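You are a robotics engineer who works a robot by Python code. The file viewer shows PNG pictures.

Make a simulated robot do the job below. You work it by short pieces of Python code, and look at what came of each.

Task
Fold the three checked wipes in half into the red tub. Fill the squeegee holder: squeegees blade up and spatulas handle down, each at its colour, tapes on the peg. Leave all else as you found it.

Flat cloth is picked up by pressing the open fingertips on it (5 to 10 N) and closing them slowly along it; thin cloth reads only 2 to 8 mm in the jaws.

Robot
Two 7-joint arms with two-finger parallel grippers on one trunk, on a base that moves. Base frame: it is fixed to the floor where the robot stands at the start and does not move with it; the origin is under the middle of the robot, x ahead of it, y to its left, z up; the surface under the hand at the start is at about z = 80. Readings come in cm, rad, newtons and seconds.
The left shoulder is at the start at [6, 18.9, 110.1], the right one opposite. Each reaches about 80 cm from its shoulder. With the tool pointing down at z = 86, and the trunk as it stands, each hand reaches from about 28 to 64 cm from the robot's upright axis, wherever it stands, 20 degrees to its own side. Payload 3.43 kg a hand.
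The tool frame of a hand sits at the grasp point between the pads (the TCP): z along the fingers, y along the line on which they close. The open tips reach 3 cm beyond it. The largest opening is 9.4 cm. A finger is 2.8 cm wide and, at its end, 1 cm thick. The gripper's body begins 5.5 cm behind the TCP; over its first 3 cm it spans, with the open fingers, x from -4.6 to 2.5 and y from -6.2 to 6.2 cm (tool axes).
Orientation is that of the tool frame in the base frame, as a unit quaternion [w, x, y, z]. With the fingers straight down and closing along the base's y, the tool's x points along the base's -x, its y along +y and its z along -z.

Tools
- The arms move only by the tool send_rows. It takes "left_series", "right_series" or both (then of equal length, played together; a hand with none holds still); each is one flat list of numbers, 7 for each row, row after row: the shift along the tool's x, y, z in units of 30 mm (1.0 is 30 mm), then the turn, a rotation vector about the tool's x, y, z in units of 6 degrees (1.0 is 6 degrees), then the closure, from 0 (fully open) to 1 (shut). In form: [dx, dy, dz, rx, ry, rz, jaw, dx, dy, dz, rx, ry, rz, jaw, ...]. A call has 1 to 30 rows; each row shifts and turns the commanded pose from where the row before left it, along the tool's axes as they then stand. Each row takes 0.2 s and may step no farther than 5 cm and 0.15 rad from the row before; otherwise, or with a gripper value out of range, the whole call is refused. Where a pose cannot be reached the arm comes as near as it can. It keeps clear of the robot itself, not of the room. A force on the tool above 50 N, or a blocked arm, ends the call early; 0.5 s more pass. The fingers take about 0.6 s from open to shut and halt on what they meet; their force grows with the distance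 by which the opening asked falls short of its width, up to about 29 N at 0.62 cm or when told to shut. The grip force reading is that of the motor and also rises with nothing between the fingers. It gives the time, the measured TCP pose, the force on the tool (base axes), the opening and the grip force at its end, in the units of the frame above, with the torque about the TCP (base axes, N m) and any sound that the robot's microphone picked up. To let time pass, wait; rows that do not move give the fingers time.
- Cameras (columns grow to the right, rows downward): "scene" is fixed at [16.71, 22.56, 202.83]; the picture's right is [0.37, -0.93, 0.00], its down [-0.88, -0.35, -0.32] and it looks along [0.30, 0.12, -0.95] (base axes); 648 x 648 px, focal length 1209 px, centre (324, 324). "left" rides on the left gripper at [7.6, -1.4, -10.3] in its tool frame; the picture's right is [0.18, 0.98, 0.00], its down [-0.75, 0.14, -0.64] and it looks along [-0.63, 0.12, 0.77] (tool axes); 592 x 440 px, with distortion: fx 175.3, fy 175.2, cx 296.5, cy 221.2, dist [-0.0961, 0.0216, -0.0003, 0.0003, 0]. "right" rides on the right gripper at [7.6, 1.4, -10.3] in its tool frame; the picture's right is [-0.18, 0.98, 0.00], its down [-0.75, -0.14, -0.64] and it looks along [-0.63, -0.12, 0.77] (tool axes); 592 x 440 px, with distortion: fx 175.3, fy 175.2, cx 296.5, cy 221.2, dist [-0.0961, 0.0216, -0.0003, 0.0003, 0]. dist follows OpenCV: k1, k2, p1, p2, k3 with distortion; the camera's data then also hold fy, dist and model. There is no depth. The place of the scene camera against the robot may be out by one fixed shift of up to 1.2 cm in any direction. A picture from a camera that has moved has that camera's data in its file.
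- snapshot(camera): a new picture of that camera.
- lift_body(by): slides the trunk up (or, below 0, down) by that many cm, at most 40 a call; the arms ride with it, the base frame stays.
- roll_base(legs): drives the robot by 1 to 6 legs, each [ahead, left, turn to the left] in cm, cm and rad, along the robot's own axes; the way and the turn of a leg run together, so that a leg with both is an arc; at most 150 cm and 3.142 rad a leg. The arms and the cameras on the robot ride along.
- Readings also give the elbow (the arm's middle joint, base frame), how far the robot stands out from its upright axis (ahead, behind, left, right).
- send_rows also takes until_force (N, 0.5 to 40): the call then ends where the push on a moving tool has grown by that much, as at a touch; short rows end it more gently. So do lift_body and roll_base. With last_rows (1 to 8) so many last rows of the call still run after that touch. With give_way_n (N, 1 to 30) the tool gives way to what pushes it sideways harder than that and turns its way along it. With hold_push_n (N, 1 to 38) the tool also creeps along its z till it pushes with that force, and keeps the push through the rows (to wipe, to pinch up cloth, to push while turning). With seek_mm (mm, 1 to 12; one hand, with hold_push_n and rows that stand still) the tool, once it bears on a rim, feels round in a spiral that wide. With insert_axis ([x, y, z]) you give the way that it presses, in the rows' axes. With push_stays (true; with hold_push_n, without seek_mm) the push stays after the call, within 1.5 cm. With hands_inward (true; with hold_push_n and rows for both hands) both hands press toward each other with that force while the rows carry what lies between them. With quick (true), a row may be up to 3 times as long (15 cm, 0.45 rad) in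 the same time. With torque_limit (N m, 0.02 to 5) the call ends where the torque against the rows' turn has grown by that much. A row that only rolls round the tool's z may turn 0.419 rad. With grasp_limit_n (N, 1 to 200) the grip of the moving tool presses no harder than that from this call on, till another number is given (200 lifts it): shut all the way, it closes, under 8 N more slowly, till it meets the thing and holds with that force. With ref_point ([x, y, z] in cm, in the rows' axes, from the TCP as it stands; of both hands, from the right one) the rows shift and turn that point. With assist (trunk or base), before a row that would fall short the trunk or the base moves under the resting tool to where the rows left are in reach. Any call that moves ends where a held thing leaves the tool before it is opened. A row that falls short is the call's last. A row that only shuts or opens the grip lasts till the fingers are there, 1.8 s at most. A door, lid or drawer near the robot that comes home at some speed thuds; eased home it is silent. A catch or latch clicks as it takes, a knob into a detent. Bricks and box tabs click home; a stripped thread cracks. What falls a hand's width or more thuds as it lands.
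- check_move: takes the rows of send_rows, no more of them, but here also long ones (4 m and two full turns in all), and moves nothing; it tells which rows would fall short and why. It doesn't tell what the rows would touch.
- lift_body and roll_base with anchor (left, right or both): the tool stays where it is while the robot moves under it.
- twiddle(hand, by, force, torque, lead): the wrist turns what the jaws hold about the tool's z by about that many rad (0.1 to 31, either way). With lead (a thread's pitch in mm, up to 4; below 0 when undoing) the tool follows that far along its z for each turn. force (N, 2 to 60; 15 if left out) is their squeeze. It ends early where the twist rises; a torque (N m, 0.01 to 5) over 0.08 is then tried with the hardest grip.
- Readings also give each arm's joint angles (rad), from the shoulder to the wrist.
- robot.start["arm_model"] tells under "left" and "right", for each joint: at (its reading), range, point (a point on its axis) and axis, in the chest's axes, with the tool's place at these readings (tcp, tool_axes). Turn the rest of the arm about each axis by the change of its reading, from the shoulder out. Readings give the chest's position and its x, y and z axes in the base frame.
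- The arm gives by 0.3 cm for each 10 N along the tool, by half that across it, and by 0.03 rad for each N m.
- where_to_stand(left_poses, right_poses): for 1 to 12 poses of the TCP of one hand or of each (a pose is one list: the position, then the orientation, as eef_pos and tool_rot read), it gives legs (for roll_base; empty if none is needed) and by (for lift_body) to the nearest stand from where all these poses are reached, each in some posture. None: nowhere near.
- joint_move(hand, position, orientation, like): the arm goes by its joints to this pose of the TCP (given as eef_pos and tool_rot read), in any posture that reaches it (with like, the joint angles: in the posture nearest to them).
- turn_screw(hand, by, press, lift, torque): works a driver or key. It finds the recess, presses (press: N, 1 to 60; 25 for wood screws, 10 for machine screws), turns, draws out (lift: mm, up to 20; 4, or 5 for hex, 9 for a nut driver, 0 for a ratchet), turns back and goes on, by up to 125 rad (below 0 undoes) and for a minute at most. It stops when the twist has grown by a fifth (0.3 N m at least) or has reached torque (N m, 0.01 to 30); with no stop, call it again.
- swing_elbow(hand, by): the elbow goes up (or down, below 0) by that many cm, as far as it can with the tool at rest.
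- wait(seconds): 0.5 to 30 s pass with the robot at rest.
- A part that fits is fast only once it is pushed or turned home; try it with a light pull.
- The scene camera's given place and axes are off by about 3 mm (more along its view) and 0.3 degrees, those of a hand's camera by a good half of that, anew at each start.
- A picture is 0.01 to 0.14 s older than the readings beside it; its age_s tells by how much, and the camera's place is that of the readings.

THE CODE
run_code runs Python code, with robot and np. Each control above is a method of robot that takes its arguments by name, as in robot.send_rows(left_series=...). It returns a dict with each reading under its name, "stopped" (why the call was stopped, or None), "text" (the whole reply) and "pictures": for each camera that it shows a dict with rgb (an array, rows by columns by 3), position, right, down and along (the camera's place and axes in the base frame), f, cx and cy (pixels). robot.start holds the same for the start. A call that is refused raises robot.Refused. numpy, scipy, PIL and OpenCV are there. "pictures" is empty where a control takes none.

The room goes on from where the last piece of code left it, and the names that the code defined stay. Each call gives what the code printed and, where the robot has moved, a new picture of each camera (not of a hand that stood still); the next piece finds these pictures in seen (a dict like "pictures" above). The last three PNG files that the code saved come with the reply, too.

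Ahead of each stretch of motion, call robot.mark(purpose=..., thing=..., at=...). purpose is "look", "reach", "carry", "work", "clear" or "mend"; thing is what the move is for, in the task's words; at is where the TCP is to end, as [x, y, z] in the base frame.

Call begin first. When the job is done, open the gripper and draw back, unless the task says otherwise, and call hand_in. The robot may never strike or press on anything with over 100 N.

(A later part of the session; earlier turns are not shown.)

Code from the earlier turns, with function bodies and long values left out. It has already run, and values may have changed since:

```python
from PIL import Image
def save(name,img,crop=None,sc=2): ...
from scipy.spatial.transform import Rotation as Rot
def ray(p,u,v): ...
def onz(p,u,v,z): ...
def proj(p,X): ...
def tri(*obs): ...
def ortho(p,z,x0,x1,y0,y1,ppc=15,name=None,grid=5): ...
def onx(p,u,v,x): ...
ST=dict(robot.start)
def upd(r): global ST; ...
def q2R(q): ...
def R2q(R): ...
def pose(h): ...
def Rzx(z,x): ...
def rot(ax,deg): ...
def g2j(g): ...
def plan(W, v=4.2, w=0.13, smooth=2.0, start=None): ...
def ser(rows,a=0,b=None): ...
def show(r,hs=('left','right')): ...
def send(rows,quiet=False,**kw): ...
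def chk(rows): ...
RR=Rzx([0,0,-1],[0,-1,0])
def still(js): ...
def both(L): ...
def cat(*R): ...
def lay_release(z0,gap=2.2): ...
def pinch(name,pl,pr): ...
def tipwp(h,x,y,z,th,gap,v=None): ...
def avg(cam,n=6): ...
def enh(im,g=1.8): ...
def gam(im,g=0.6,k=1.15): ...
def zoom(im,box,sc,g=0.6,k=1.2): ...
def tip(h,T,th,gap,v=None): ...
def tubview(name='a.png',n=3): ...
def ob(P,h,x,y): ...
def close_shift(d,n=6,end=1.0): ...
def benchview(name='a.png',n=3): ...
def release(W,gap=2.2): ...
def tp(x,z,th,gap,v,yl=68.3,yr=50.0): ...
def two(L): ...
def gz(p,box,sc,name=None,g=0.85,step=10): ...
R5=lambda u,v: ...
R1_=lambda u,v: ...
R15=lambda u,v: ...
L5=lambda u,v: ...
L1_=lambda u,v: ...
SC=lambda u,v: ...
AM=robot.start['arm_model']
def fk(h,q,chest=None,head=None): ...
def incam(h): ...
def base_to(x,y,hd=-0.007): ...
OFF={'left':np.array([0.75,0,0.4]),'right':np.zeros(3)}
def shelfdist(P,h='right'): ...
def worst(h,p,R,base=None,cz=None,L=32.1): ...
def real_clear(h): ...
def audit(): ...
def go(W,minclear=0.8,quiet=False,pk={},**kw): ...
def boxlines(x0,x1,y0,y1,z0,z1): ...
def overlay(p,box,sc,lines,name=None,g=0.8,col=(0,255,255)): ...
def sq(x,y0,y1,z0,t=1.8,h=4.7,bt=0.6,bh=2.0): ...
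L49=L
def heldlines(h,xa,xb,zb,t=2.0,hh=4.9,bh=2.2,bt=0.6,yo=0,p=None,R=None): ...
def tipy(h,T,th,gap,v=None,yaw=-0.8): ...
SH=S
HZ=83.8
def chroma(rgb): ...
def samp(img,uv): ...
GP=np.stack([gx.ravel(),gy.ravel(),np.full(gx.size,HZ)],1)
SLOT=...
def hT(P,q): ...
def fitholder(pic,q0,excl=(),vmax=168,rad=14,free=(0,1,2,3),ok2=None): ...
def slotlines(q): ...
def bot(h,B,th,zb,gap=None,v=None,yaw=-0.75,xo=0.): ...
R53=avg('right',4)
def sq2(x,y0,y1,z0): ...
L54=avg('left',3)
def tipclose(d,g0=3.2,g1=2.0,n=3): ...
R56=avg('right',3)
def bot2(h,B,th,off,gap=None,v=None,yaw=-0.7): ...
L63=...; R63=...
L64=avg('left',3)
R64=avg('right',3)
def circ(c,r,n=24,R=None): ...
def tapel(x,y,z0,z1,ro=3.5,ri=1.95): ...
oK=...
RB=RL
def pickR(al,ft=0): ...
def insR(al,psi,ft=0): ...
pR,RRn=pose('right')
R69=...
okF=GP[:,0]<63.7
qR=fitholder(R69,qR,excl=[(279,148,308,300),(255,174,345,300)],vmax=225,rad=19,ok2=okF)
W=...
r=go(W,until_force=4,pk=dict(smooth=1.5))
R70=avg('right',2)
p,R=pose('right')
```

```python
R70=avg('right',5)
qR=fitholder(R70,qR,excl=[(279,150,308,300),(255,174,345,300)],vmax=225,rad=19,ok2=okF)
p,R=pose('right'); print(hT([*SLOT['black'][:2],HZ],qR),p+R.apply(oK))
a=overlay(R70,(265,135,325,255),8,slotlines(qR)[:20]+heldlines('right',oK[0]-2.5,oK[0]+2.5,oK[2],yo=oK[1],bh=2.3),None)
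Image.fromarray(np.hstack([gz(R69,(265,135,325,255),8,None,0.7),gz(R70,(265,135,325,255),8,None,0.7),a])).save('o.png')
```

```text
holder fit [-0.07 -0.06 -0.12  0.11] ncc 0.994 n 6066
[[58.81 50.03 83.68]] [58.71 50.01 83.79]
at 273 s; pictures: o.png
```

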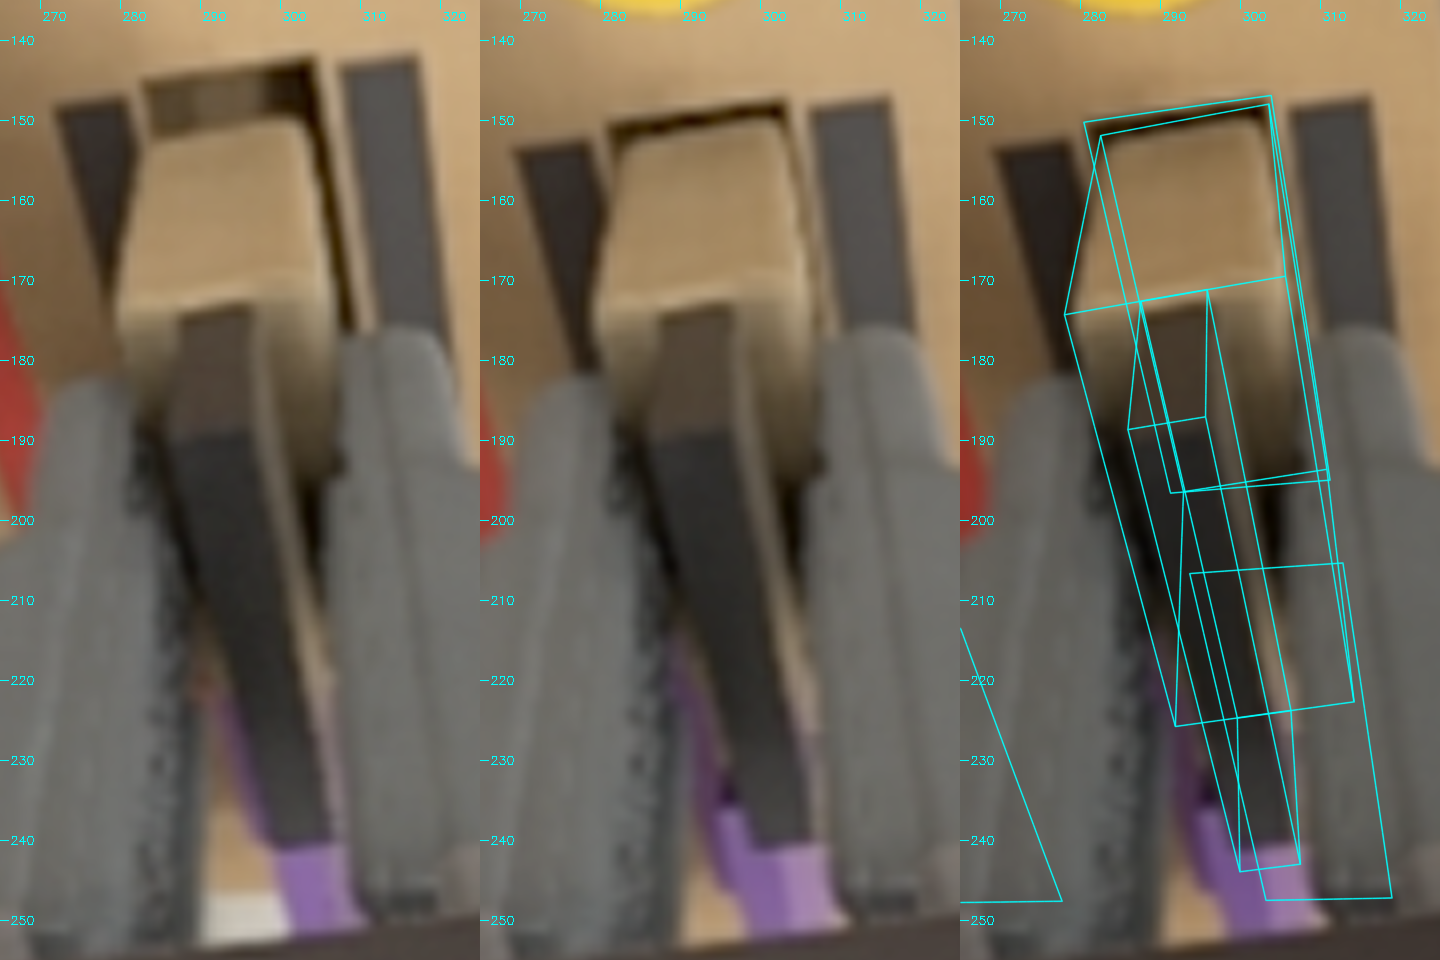

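```python
W={'right':[bot2('right',[58.84,49.96,83.75],8,oK,None,0.3),bot2('right',[58.85,49.96,83.0],7.5,oK,None,0.5),bot2('right',[58.91,49.96,81.65],6.8,oK,None,0.7)]}
r=go(W,until_force=4,pk=dict(smooth=1.0))
R71=avg('right',2); gz(R71,(240,110,350,260),6,'o.png')
p,R=pose('right'); print(p+R.apply(oK))
```

```text
clearance (shelf, wall): {'right': (3.3, 10.9)}
rows 5 every row is in reach
t 274.6 stopped: stopped in row 5 (right hand): the force on the tool changed by as much as was asked; the commanded pose now lies on the row's line, as far along as the tool got | base [2.53, 45.46, -0.021] chest z 104.37
  right [58.3, 49.98, 88.07] z [ 0.11 -0.   -0.99] y [-0.99  0.01 -0.11] F [-0.4, -0.2, 0.5] gap 1.89 gf 29.1 elbow [33.2, 38.91, 119.1] q [-0.473, 0.88, 0.194, 1.021, -0.066, 0.946, -1.066]
  > right joints allow a turn about the tool's z of: [4.014, -1.92]
  > stopped in row 5 (right hand): the force on the tool changed by as much as was asked; the commanded pose now lies on the row's line, as far along as the tool got
  real clearance {'right': (4.5, 30.0)}
[58.87 49.97 81.79]
at 275 s; pictures: scene, right, o.png
```

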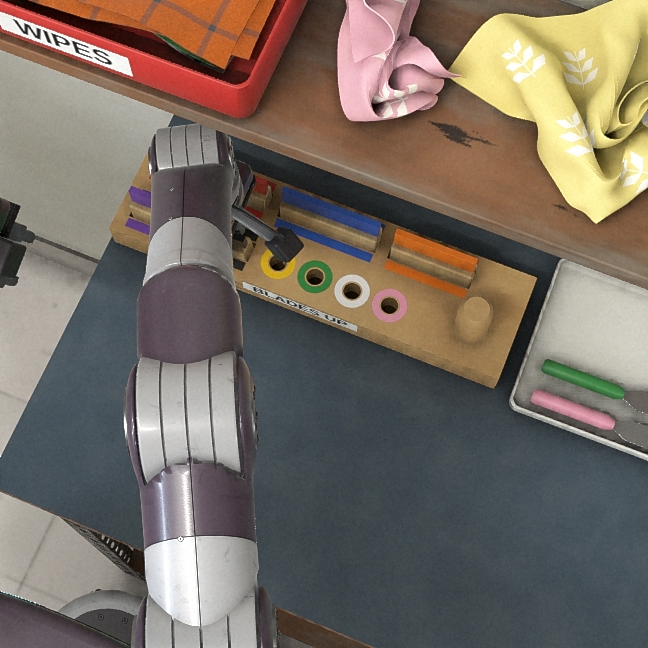

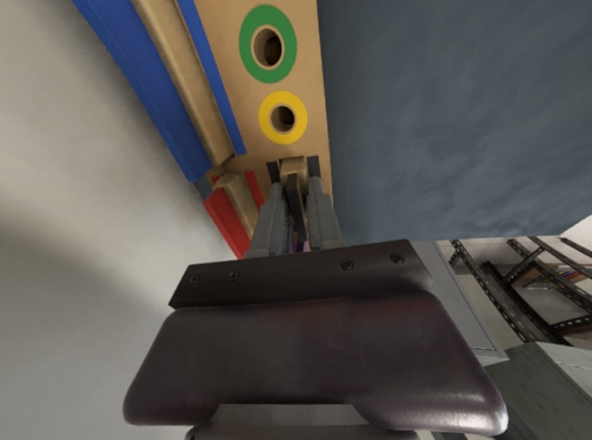

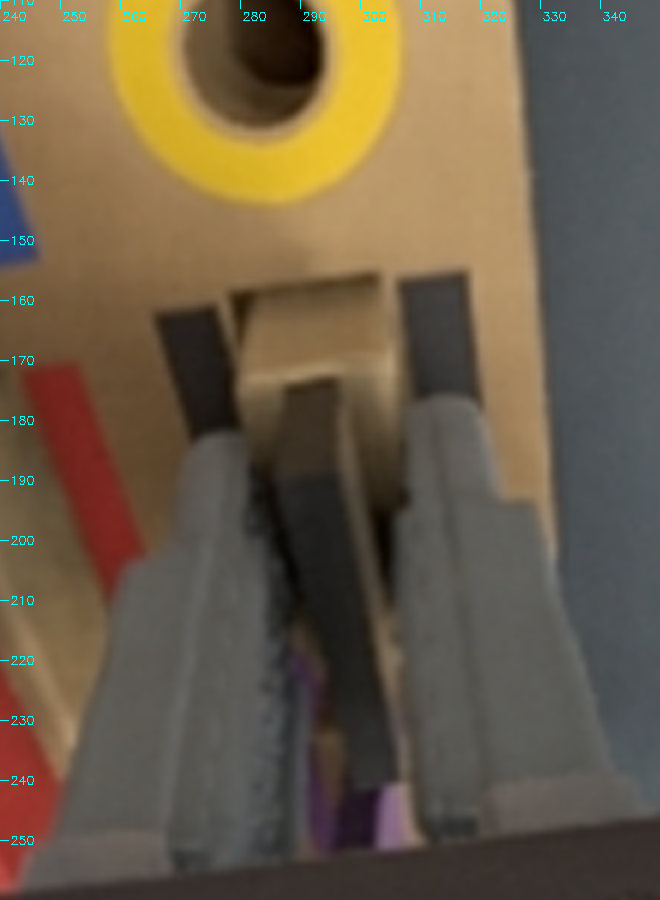

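```python
a=ortho(R64,80.9,52,63,-21,0,45,None,grid=1); b=ortho(R53,80.9,52,63,-21,0,45,None,grid=1); c=ortho(R63,80.9,52,63,-21,0,45,None,grid=1); d=ortho(R56,80.9,52,63,-21,0,45,None,grid=1)
Image.fromarray(np.vstack([np.hstack([a,b]),np.hstack([c,d])])).save('o.png')
for n,P in(('R64',R64),('R53',R53),('R63',R63),('R56',R56),('L49',L49),('L54',L54),('L63',L63),('L64',L64)): print(n,P['position'])
a=ortho(L49,81.5,52,63,-3,18,45,None,grid=1); b=ortho(L54,81.5,52,63,-3,18,45,None,grid=1); c=ortho(L63,81.5,52,63,-3,18,45,None,grid=1); d=ortho(SH,81.0,52,63,-3,18,45,None,grid=1)
Image.fromarray(np.vstack([np.hstack([a,b]),np.hstack([c,d])])).save('o2.png')
```

```text
R64 [ 63.03 -23.11  99.9 ]
R53 [ 43.05 -16.64 106.36]
R63 [ 47.11 -20.73 101.86]
R56 [ 62.78 -11.49 100.15]
L49 [ 58.07  17.01 101.18]
L54 [60.31  7.73 99.6 ]
L63 [ 47.89  16.73 102.6 ]
L64 [ 63.23  14.88 100.49]
at 275 s; pictures: o.png, o2.png
```

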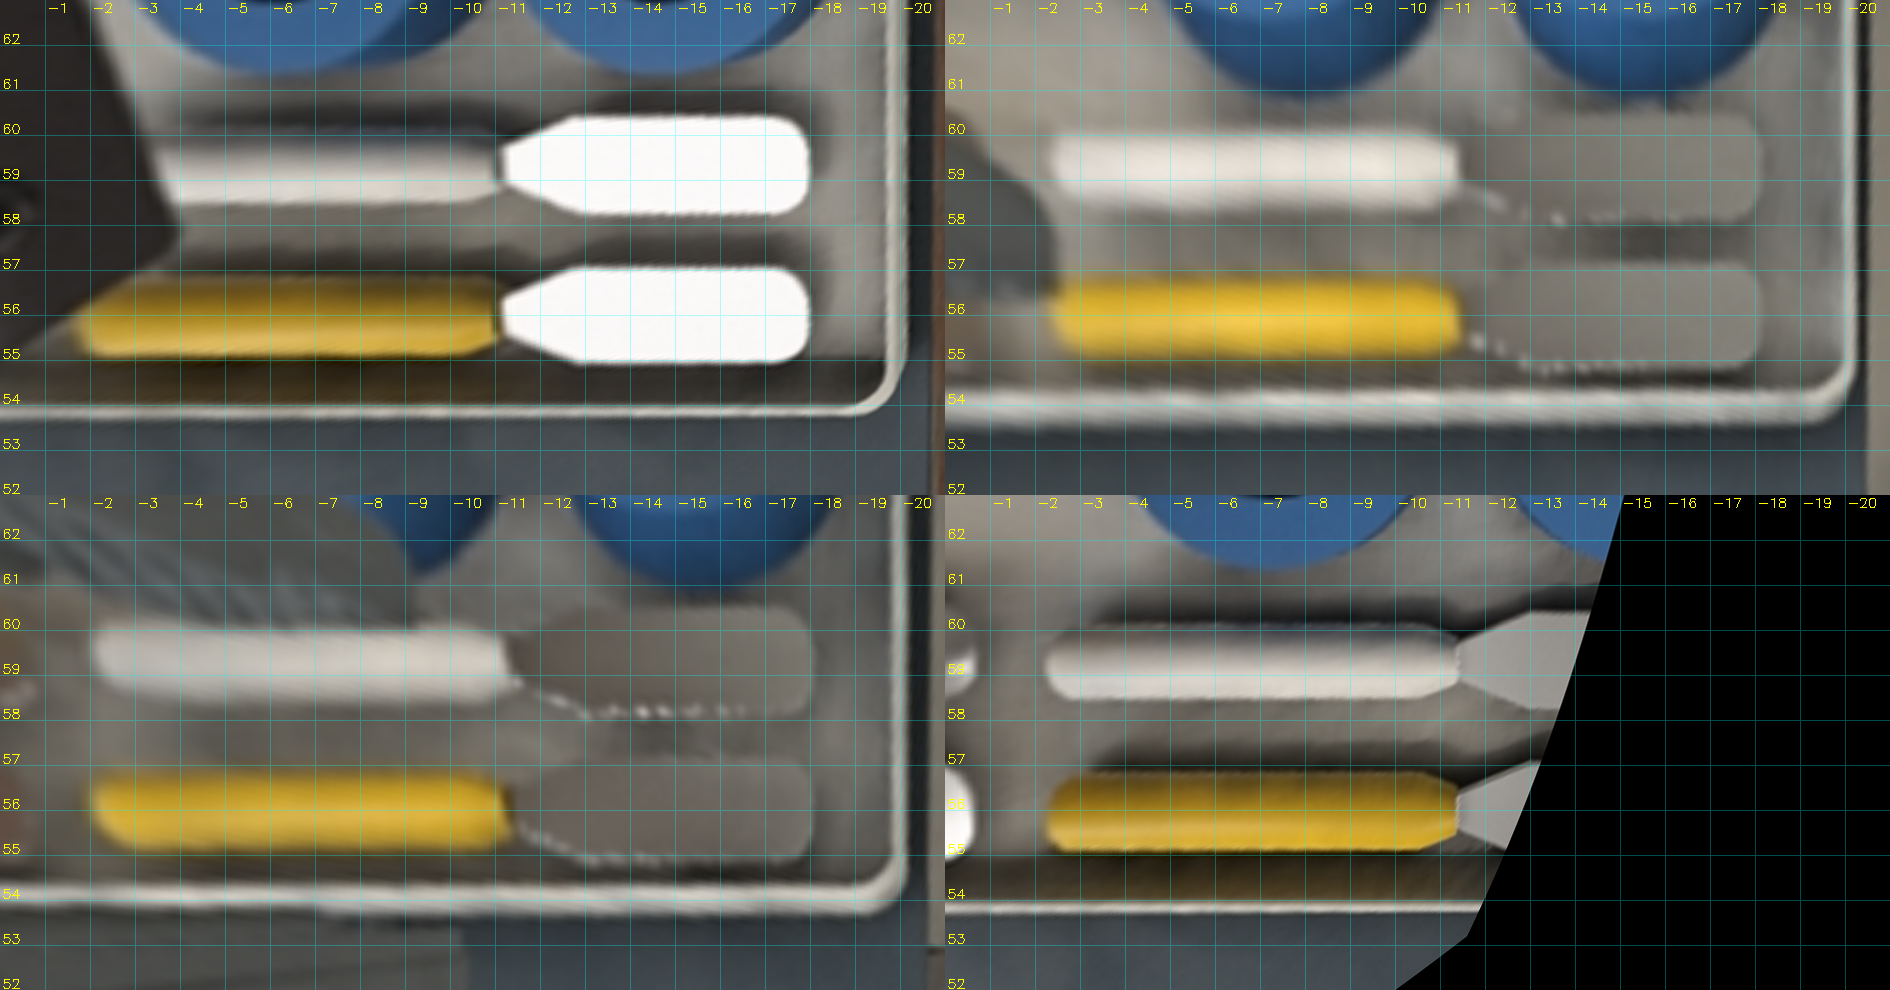

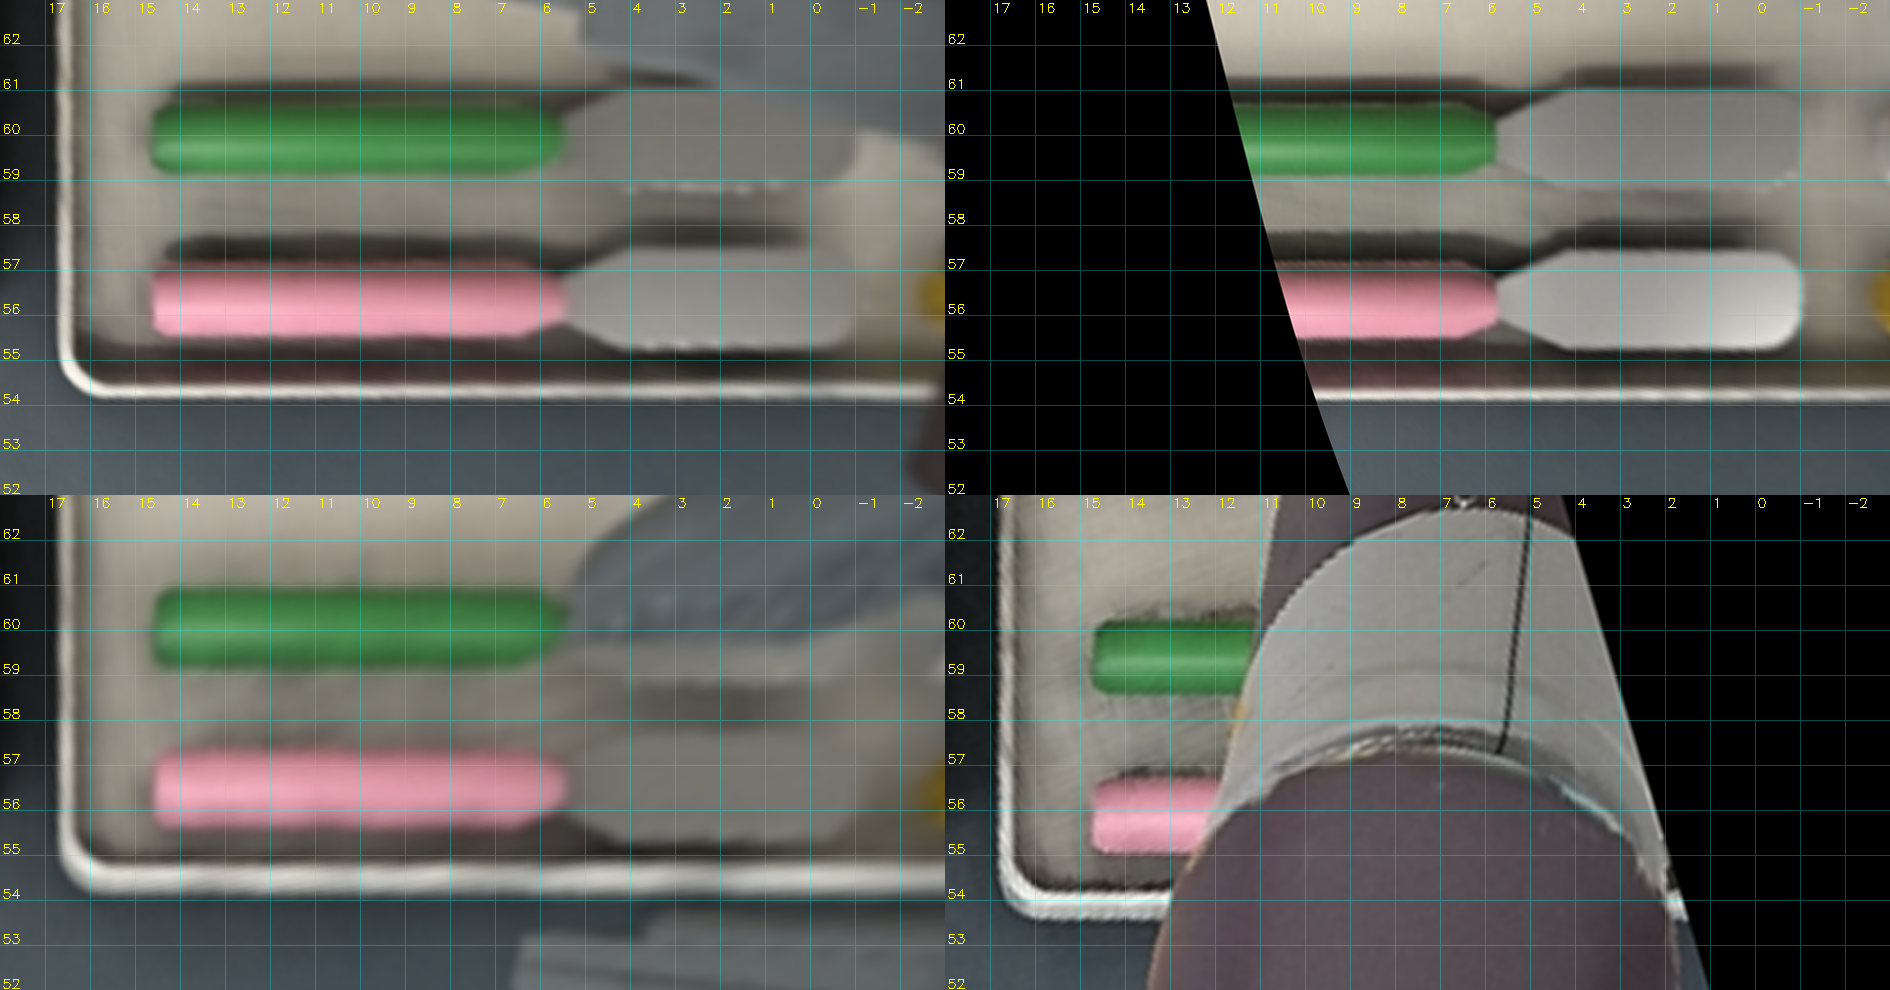

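```python
def boxpts(x0,x1,y0,y1,z0,z1,st=1.0):
    g=[np.linspace(a,b,max(2,int(abs(b-a)/st)+1)) for a,b in((x0,x1),(y0,y1),(z0,z1))]
    P=np.stack(np.meshgrid(*g,indexing='ij'),-1).reshape(-1,3)
    on=np.zeros(len(P),bool)
    for i in range(3): on|=(P[:,i]==g[i][0])|(P[:,i]==g[i][-1])
    return P[on]
BODYP=np.vstack([boxpts(-4.6,2.5,-5.3,5.3,-10,-5.5),boxpts(5.9,9.3,-3,3,-12.5,-8.7),boxpts(-4.3,4.3,-4.3,4.3,-24,-10,1.5)])
def fingp(g): return np.vstack([boxpts(-1.35,1.35,s*g/2,s*(g/2+1.0),0,3,0.5) for s in(-1,1)]+[boxpts(-1.4,1.4,s*g/2,s*(g/2+1.7),-5.5,0,0.5) for s in(-1,1)])
OBS={'bench':(26,72.3,-20.4,63.3,70,79.7),'holder':(55.5,67.9,18.3,62.8,79,83.7),'backsq':(63.5,66.2,24.7,61.3,80,88.3),'frontsq':(57.8,60.1,47.4,61.4,80,88.3),
     'wall':(74.0,90,-100,200,0,200),'shelf':(54.2,80,-9,75,119.3,121.3),'rimF':(53.9,54.2,-20,16.8,79,81.35),'rimL':(53.9,71.3,16.5,16.8,79,81.35),'rimR':(53.9,71.3,-20,-19.7,79,81.35)}
CYL={'peg':(59.5,23.2,1.7,89.5),'tape1':(64.85,-7.6,3.3,82.55),'tape2':(64.8,-15.4,3.3,82.55)}
def odist(P,skip=()):
    o={}
    for k,b in OBS.items():
        if k in skip: continue
        lo=np.array(b[0::2]);hi=np.array(b[1::2]); o[k]=np.linalg.norm(np.maximum(np.maximum(lo-P,P-hi),0),axis=1).min()
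    for k,(x,y,r,z) in CYL.items():
        if k in skip: continue
        o[k]=np.hypot(np.maximum(np.hypot(P[:,0]-x,P[:,1]-y)-r,0),np.maximum(P[:,2]-z,0)).min()
    return o
def audit2(h='right',gap=2.3,held=None,skip=(),thr=2.5):
    res={}
    for nm,pts in(('body',BODYP),('fing',fingp(gap)),('held',held)):
        if pts is None: continue
        for i,(p,R) in enumerate(plan.tr[h]):
            for k,d in odist(p+R.apply(pts)-OFF[h],skip).items():
                if d<res.get((nm,k),(thr,0))[0]: res[(nm,k)]=(round(float(d),2),i)
    print('near:',res); return res
robot.mark(purpose='clear',thing='black squeegee',at=[48,36,96])
r=send({'right':still([g2j(3.3)]*3)},quiet=True)
W={'right':[tipy('right',[58.7,50,86.6],10,3.3,1.6),tipy('right',[58.4,49.8,89.2],14,3.3,1.8),(np.array([55,47.5,93.3]),rot('y',-13)*rot('z',-20)*RR,3.0),(np.array([48.5,36,95]),rot('y',-8)*rot('z',-90)*RR,2.3)]}
rows=plan(W); audit2(gap=3.3,skip=('frontsq',))
r=go(W)
if r and not r['stopped']:
    robot.mark(purpose='reach',thing='white spatula',at=[48.5,3.5,95])
    r=base_to(2.25,13.0,hd=-0.005); show(r)
```

```text
near: {('body', 'shelf'): (0.73, 9), ('fing', 'holder'): (1.47, 0), ('fing', 'backsq'): (1.96, 0)}
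clearance (shelf, wall): {'right': (3.2, 11.0)}
rows 17 every row is in reach
t 279.5 stopped: None | base [2.53, 45.46, -0.021] chest z 104.36
  right [48.47, 35.94, 94.95] z [ 0.15  0.   -0.99] y [0. 1. 0.] F [-0.2, -0.2, 1.0] gap 2.38 gf 0.1 elbow [23.39, 30.39, 130.6] q [-0.258, 0.218, 0.421, 1.653, -0.047, 0.707, 0.281]
  > right joints allow a turn about the tool's z of: [2.618, -3.142]
  real clearance {'right': (6.0, 41.3)}
t 281.7 stopped: None | base [2.5, 13.17, 0.004] chest z 104.35
t 281.7 stopped: None | base [2.5, 13.17, 0.004] chest z 104.35
  left [45.52, 35.22, 96.79] z [ 0.31  0.   -0.95] y [0.95 0.01 0.31] F [0.4, -0.1, -0.6] gap 3.33 gf 0.0 elbow [17.71, 32.99, 133.29] q [0.087, -0.023, 0.452, 1.936, 0.059, 0.464, -1.703]
  right [48.53, 4.7, 94.94] z [ 0.14  0.   -0.99] y [-0.02  1.    0.  ] F [0.0, 0.1, 1.1] gap 2.38 gf 0.0 elbow [23.61, -1.48, 130.61] q [-0.26, 0.218, 0.421, 1.655, -0.049, 0.707, 0.281]
at 282 s; pictures: scene, right, left
```

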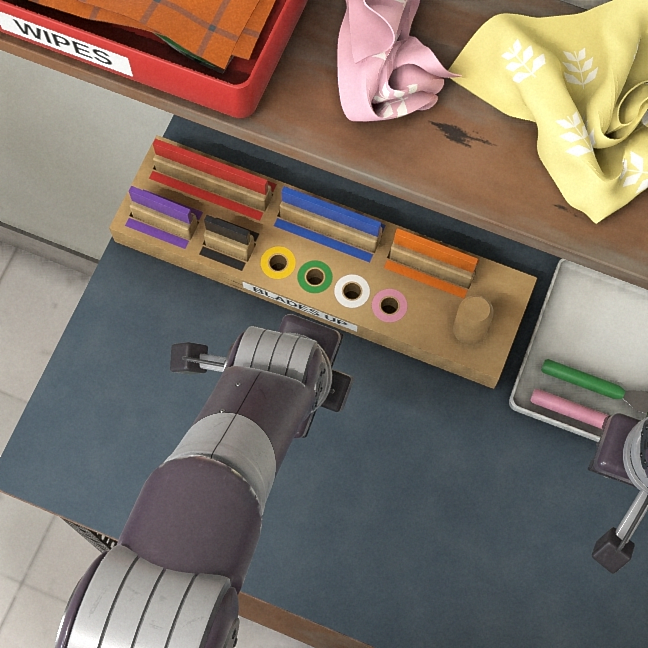

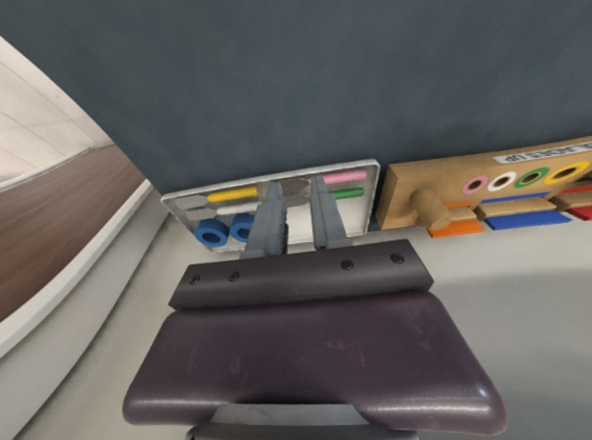

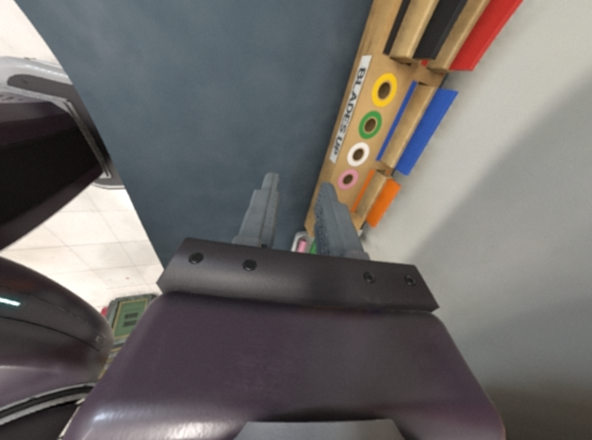

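```python
def spk(T,al,ft,gap,v=None):
    R=pickR(al,ft); w=(np.array(T,float)-3*R.apply([0,0,1]),R,gap); return w+((v,) if v else ())
pL,RLn=pose('left'); Sh=np.array([8.4,32.1,0])
def lsw(a): return (Sh+rot('z',a).apply(pL-Sh),rot('z',a)*RLn,None)
robot.mark(purpose='reach',thing='white spatula',at=[59.0,-9.7,83.5])
W={'left':[lsw(30),lsw(38)],'right':[(np.array([57,-9.5,89.5]),rot('y',-9)*rot('x',17)*rot('z',15)*RB,2.3),spk([59.1,-8.9,83.2],20,6,2.3,2.0)]}
rows=plan(W); audit2(gap=2.3)
r=go(W)
if r:
    R72=avg('right',4)
    def rod(x,y0,y1,z=80.9,r=0.8): 
        Rr=rot('x',90); return circ([x,y0,z],r,12,Rr)+circ([x,y1,z],r,12,Rr)+[([x+s*r,y0,z],[x+s*r,y1,z]) for s in(-1,1)]
    ln=rod(59.3,-2.5,-10.3)+rod(55.95,-2.5,-10.3)+[([54.2,-19,81.35],[54.2,5,81.35])]
    overlay(R72,(200,40,400,260),5,ln,'o.png')
```

```text
near: {('body', 'shelf'): (1.35, 3), ('fing', 'tape1'): (1.0, 14)}
clearance (shelf, wall): {'left': (12.6, 25.8), 'right': (3.5, 10.2)}
rows 15 every row is in reach
t 285.3 stopped: None | base [2.5, 13.14, 0.004] chest z 104.36
  left [35.7, 57.19, 96.88] z [ 0.24  0.19 -0.95] y [0.74 0.59 0.31] F [0.7, -0.5, -0.4] gap 3.33 gf 0.1 elbow [15.0, 38.5, 133.31] q [0.754, -0.03, 0.454, 1.937, 0.058, 0.469, -1.705]
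  right [58.79, -10.12, 85.93] z [ 0.1   0.35 -0.93] y [ 0.99 -0.    0.1 ] F [0.0, -0.7, 1.2] gap 2.38 gf 0.1 elbow [34.51, -11.9, 120.18] q [0.241, 0.775, 0.305, 1.201, 0.48, 0.904, 1.007]
  > left joints allow a turn about the tool's z of: [1.222, -4.712]
  > right joints allow a turn about the tool's z of: [1.92, -4.014]
  real clearance {'left': (20.8, 45.3), 'right': (7.3, 40.7)}
at 285 s; pictures: scene, right, left, o.png
```

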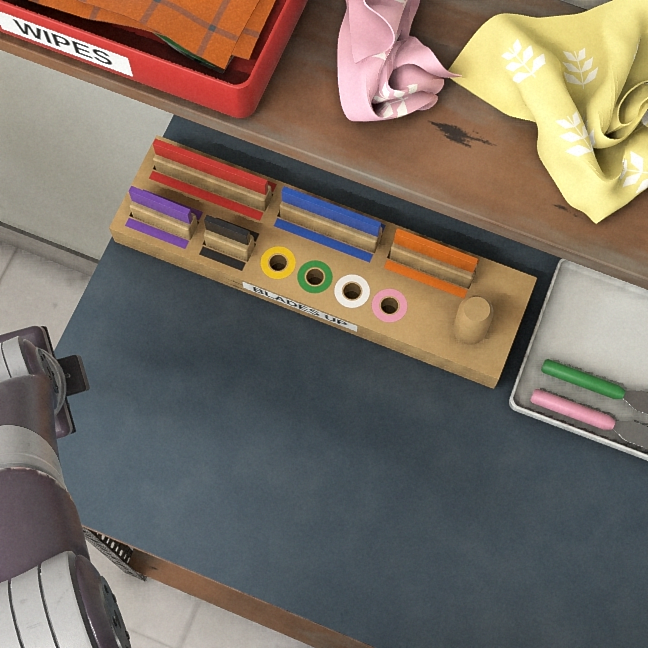

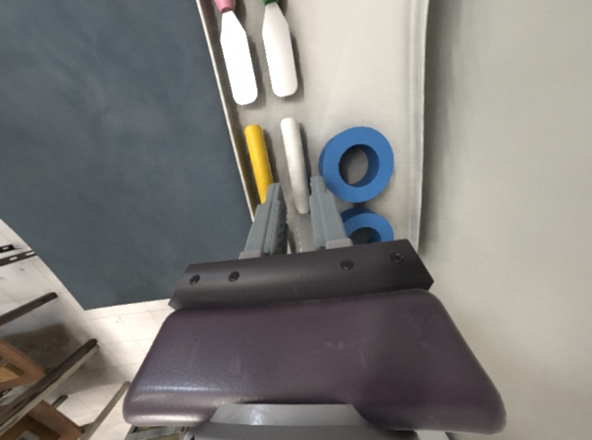

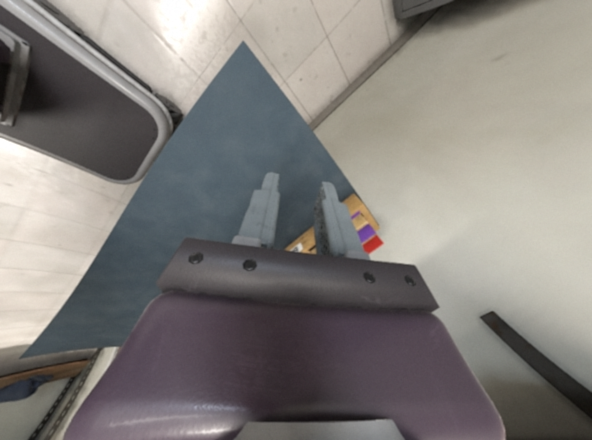

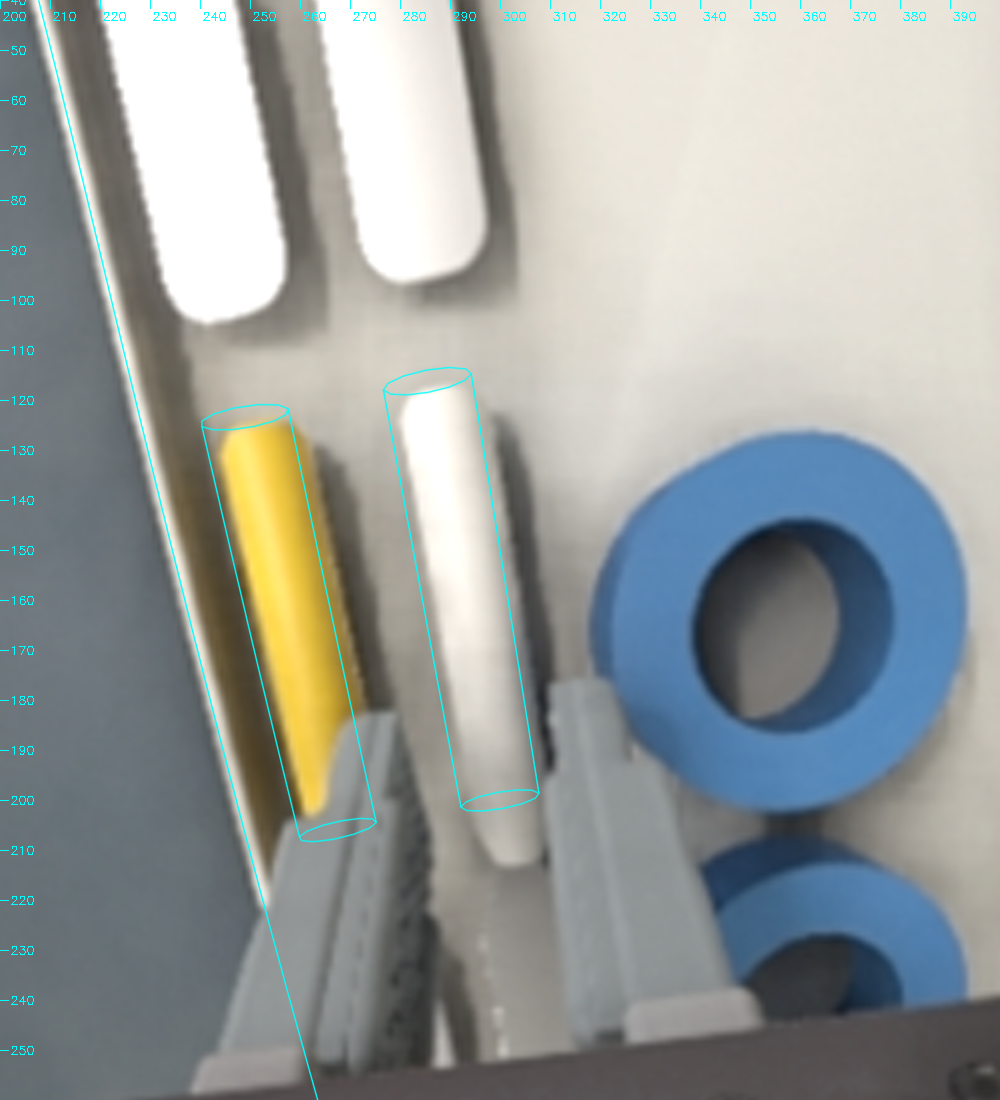

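```python
print(R72['position'])
ortho(R72,80.9,52,63,-14,8,70,'o.png',grid=1);
```

```text
[58.9  -6.53 98.33]
at 285 s; pictures: o.png
```

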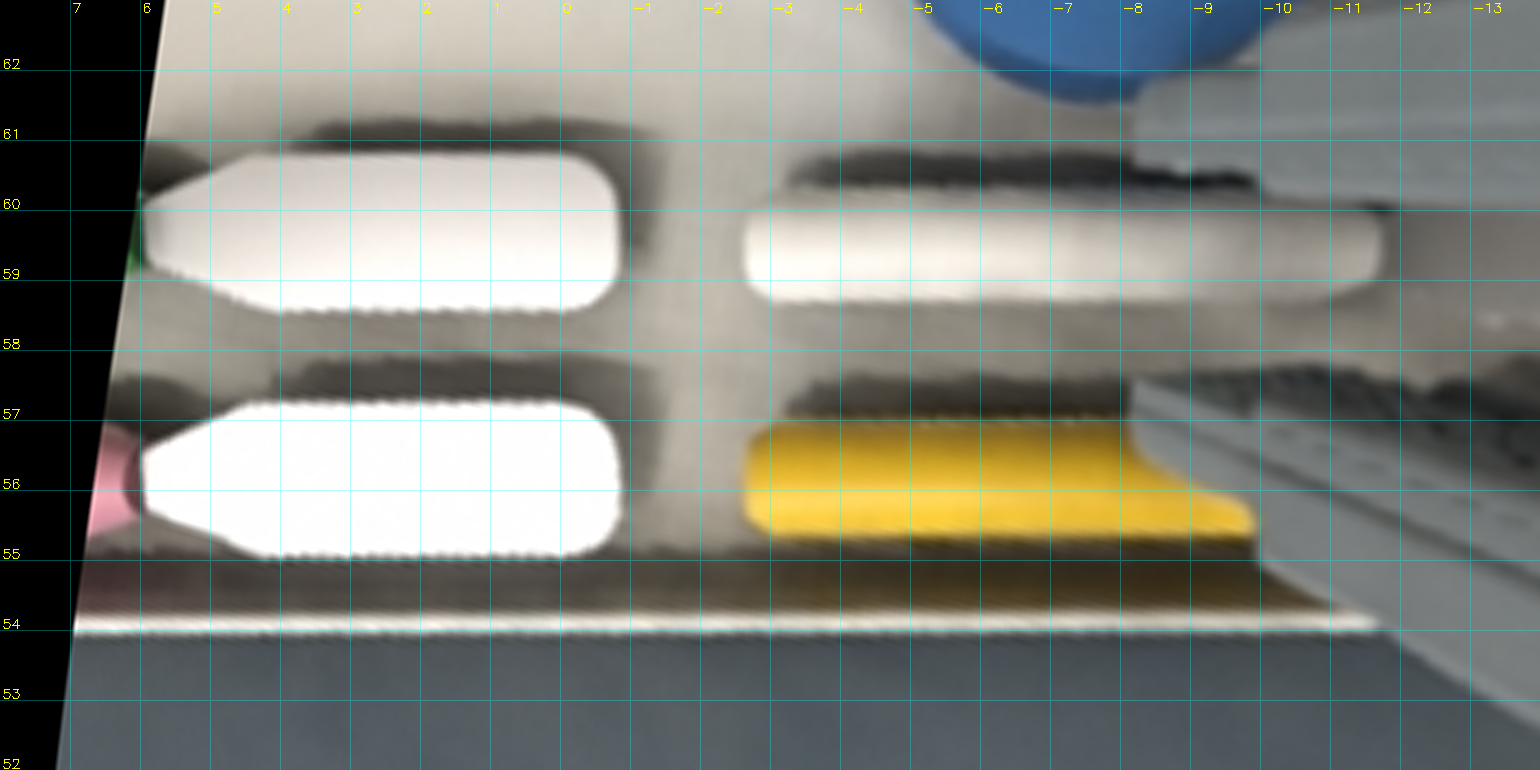

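```python
W={'right':[spk([59.33,-8.9,82.0],20,4.5,None,1.0),spk([59.35,-8.9,81.1],20,3,None,0.6),spk([59.35,-8.9,80.6],20,3,None,0.25)]}
r=go(W,until_force=2.5,pk=dict(smooth=1.5))
p,R=pose('right'); print('tips',p+R.apply([0,0,3]),'lowest',(p+R.apply(fingp(2.38)))[:,2].min())
R73=avg('right',3); gz(R73,(200,80,400,260),5,'o.png');
```

```text
clearance (shelf, wall): {'right': (6.7, 9.6)}
rows 7 every row is in reach
t 287.0 stopped: None | base [2.5, 13.14, 0.004] chest z 104.37
  right [59.2, -9.94, 83.5] z [ 0.05  0.34 -0.94] y [1.   0.   0.05] F [0.1, -0.9, 1.8] gap 2.38 gf 0.0 elbow [35.8, -11.8, 117.9] q [0.227, 0.871, 0.281, 1.129, 0.436, 0.934, 1.061]
  > right joints allow a turn about the tool's z of: [1.92, -4.014]
  real clearance {'right': (7.5, 40.7)}
tips [59.34 -8.93 80.68] lowest 80.11074784189732
at 287 s; pictures: scene, right, o.png
```

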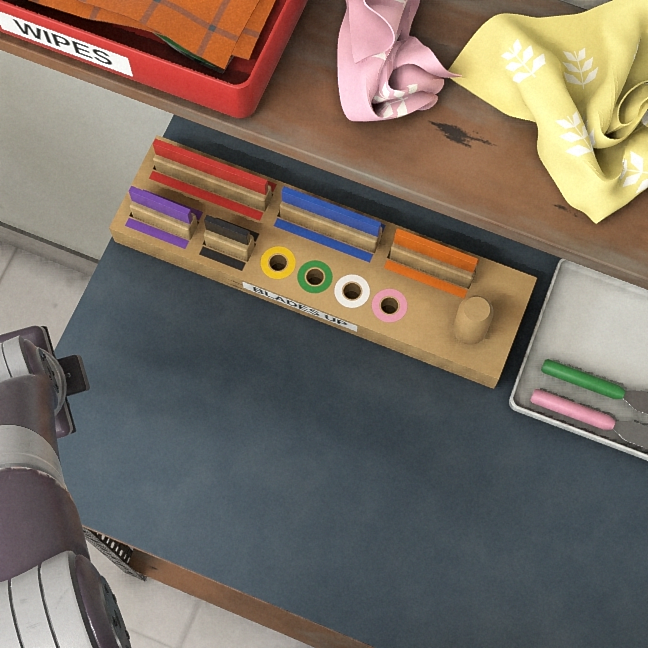

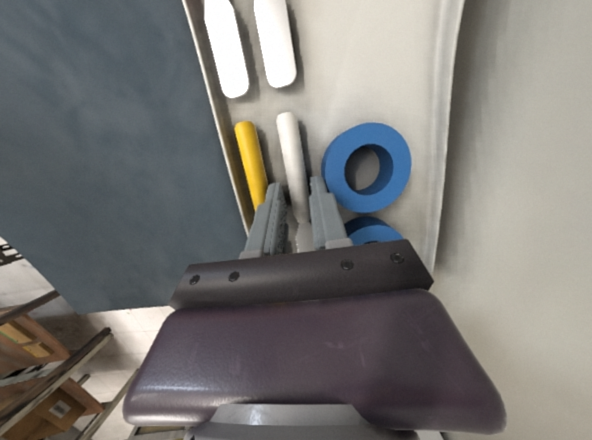

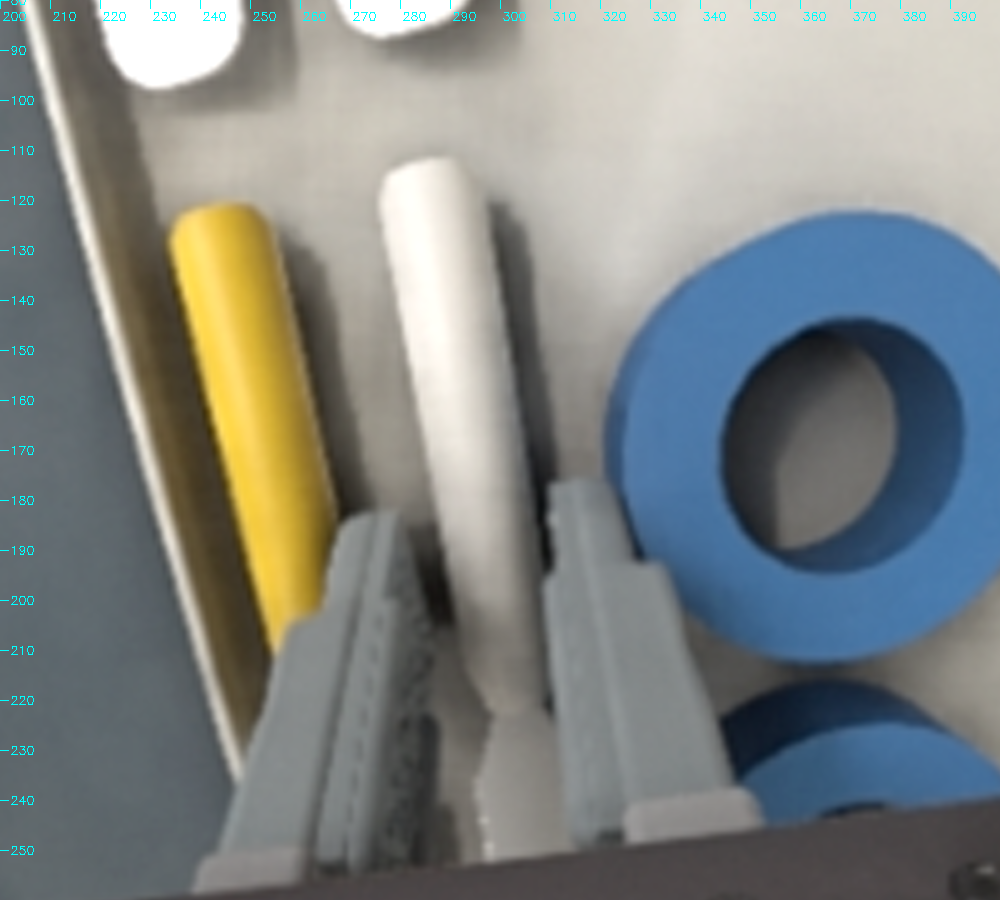

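```python
r=send(close_shift({'right':[0,0,0.03]},n=1,end=1.0))
R74=avg('right',4)
def rodh(h,c,ax,L=8.0,r=0.8,p=None,R=None):
    # c: handle end centre in tool frame, ax: unit direction from the end toward the blade
    if p is None: p,R=pose(h)
    c=np.array(c,float); ax=np.array(ax,float); u=np.array([0,1.,0]); u=u-ax*(u@ax); u/=np.linalg.norm(u); w=np.cross(ax,u); ln=[]
    for s in(0,L):
        P=[c+s*ax+r*(np.cos(a)*u+np.sin(a)*w) for a in np.linspace(0,2*np.pi,13)]; ln+=[(P[i],P[i+1]) for i in range(12)]
    ln+=[(c+s*r*u,c+s*r*u+L*ax) for s in(-1,1)]
    return [(p+R.apply(a),p+R.apply(b)) for a,b in ln]
p,R=pose('right'); cW=R.inv().apply(np.array([59.5,-2.65,80.9])-p); aW=R.inv().apply([0,-1,0]); print(cW,aW)
overlay(R74,(240,90,350,250),7,rodh('right',cW,aW),'o.png');
```

```text
t 287.9 stopped: None | base [2.5, 13.14, 0.004] chest z 104.36
  right [59.3, -9.93, 83.49] z [ 0.05  0.34 -0.94] y [1.   0.   0.05] F [0.0, -0.9, 1.2] gap 1.47 gf 29.3 elbow [35.89, -11.8, 117.78] q [0.227, 0.874, 0.279, 1.126, 0.435, 0.937, 1.065]
  > right joints allow a turn about the tool's z of: [1.92, -4.014]
[5.98 0.08 4.9 ] [-0.94 -0.   -0.34]
at 288 s; pictures: scene, right, o.png
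```

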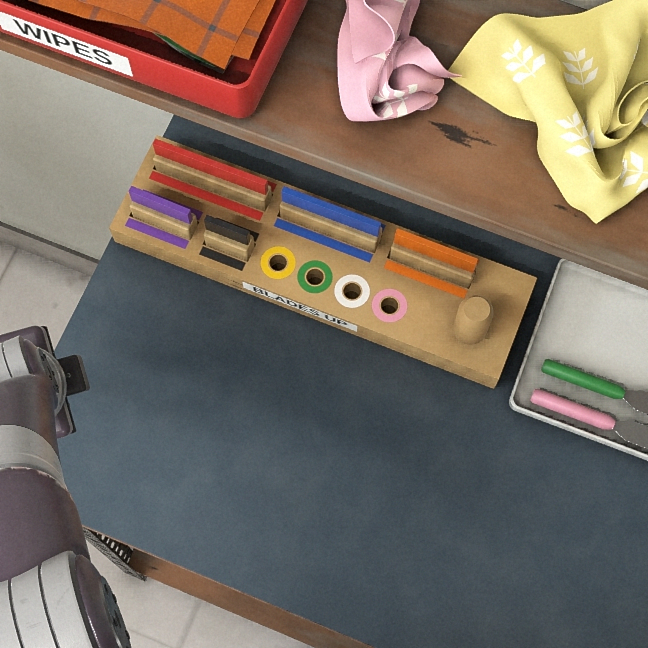

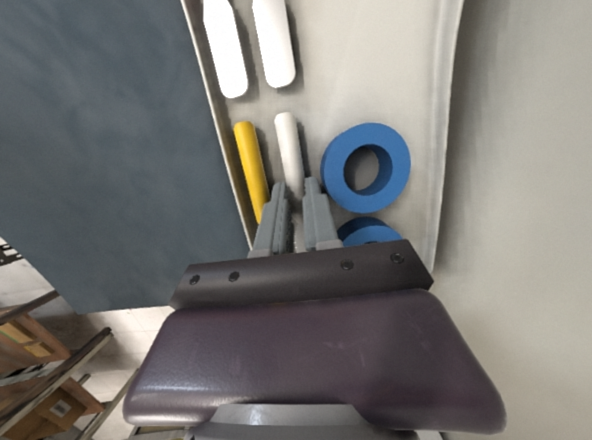

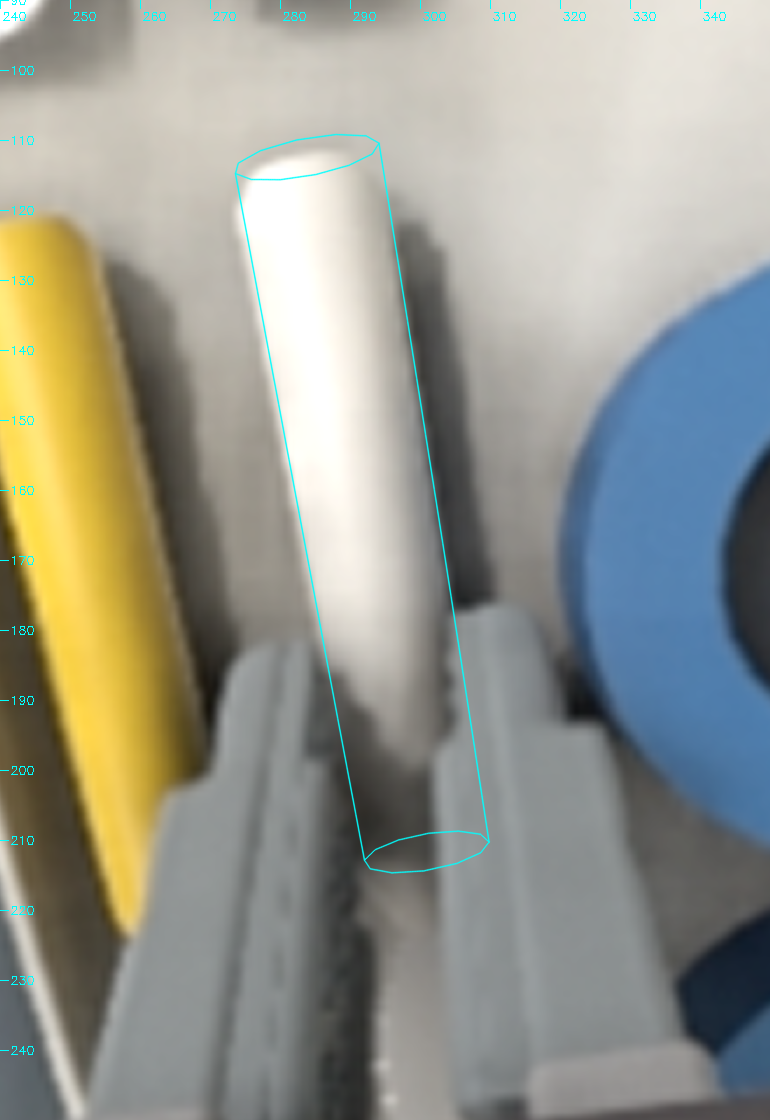

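```python
from scipy.optimize import least_squares
def fkp(q,h='right'):
    P,Rm=fk(h,q); return P[7],Rot.from_matrix(Rm)
def ik(p,R,q0,h='right'):
    def f(q):
        a,B=fkp(q,h); return np.r_[a-p,30*(B.inv()*R).as_rotvec(),3*(q[2]-(0.33*q[3]-0.12))]
    rg=np.array(AM[h]['range']); r=least_squares(f,np.clip(q0,rg[:,0]+1e-3,rg[:,1]-1e-3),bounds=(rg[:,0],rg[:,1])); return r.x,round(float(np.linalg.norm(r.fun[:6])),2)
def insR2(ax,psi,lean=0):
    # tool orientation that makes the tool-frame axis ax point up, fingers pointing to azimuth psi
    ax=np.array(ax,float); ax/=np.linalg.norm(ax); f=np.array([0,0,1.])-ax*ax[2]; f/=np.linalg.norm(f); l=np.cross(ax,f)
    return rot('z',psi)*rot('y',lean)*Rot.from_matrix(np.array([f,l,ax]))
def endwp(E,c,ax,psi,v=None,gap=None):
    R=insR2(ax,psi); w=(np.array(E,float)-R.apply(c),R,gap); return w+((v,) if v else ())
def spts(c,ax):
    c=np.array(c);ax=np.array(ax); w=np.cross(ax,[0,1,0]); P=[]
    for s in np.linspace(0,15.7,17):
        r=0.8 if s<9 else 1.15
        P+=[c+s*ax+r*np.array([0,k,0]) for k in(-1,1)]+[c+s*ax+(0.8 if s<9 else 0.1)*k*w for k in(-1,1)]
    return np.array(P)
q0=np.array(ST['right_joint angles']); p,R=pose('right'); print(fkp(q0)[0],p)
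for y,psi in((36,20),(36,35),(44.5,30),(40.25,5),(31.8,25)):
    pe,Re,_=endwp([58.7,y,85.2],cW,aW,psi)
    for g in([0.8,0.8,0.3,1.2,0.8,-0.6,-0.5],[0.8,0.8,0.3,1.2,-2,0.6,2.3]):
        q,e=ik(pe,Re,np.array(g)); print(y,psi,q.round(2),e)
```

```text
[ 59.19 -10.07  83.57] [59.3  -9.93 83.49]
36 20 [-0.85  0.77  0.35  1.41  0.76 -0.73 -0.44] 0.0
36 20 [-0.85  0.77  0.35  1.41 -2.38  0.73  2.7 ] 0.0
36 35 [-0.73  0.72  0.37  1.49  0.19 -0.67 -0.11] 0.0
36 35 [-0.75  0.7   0.43  1.44 -2.86  0.65  2.97] 1.02
44.5 30 [-0.89  0.93  0.27  1.17  0.72 -0.55 -0.51] 0.0
44.5 30 [-0.89  0.93  0.27  1.17 -2.42  0.55  2.63] 0.0
40.25 5 [-0.99  1.02  0.22  1.04  1.41 -0.86 -0.91] 0.0
40.25 5 [-0.99  1.02  0.22  1.04 -1.74  0.85  2.23] 0.0
31.8 25 [-0.75  0.67  0.4   1.57  0.44 -0.76 -0.22] 0.0
31.8 25 [-0.75  0.67  0.4   1.57 -2.71  0.76  2.92] 0.0
at 288 s; pictures: none, as the robot has not moved
```

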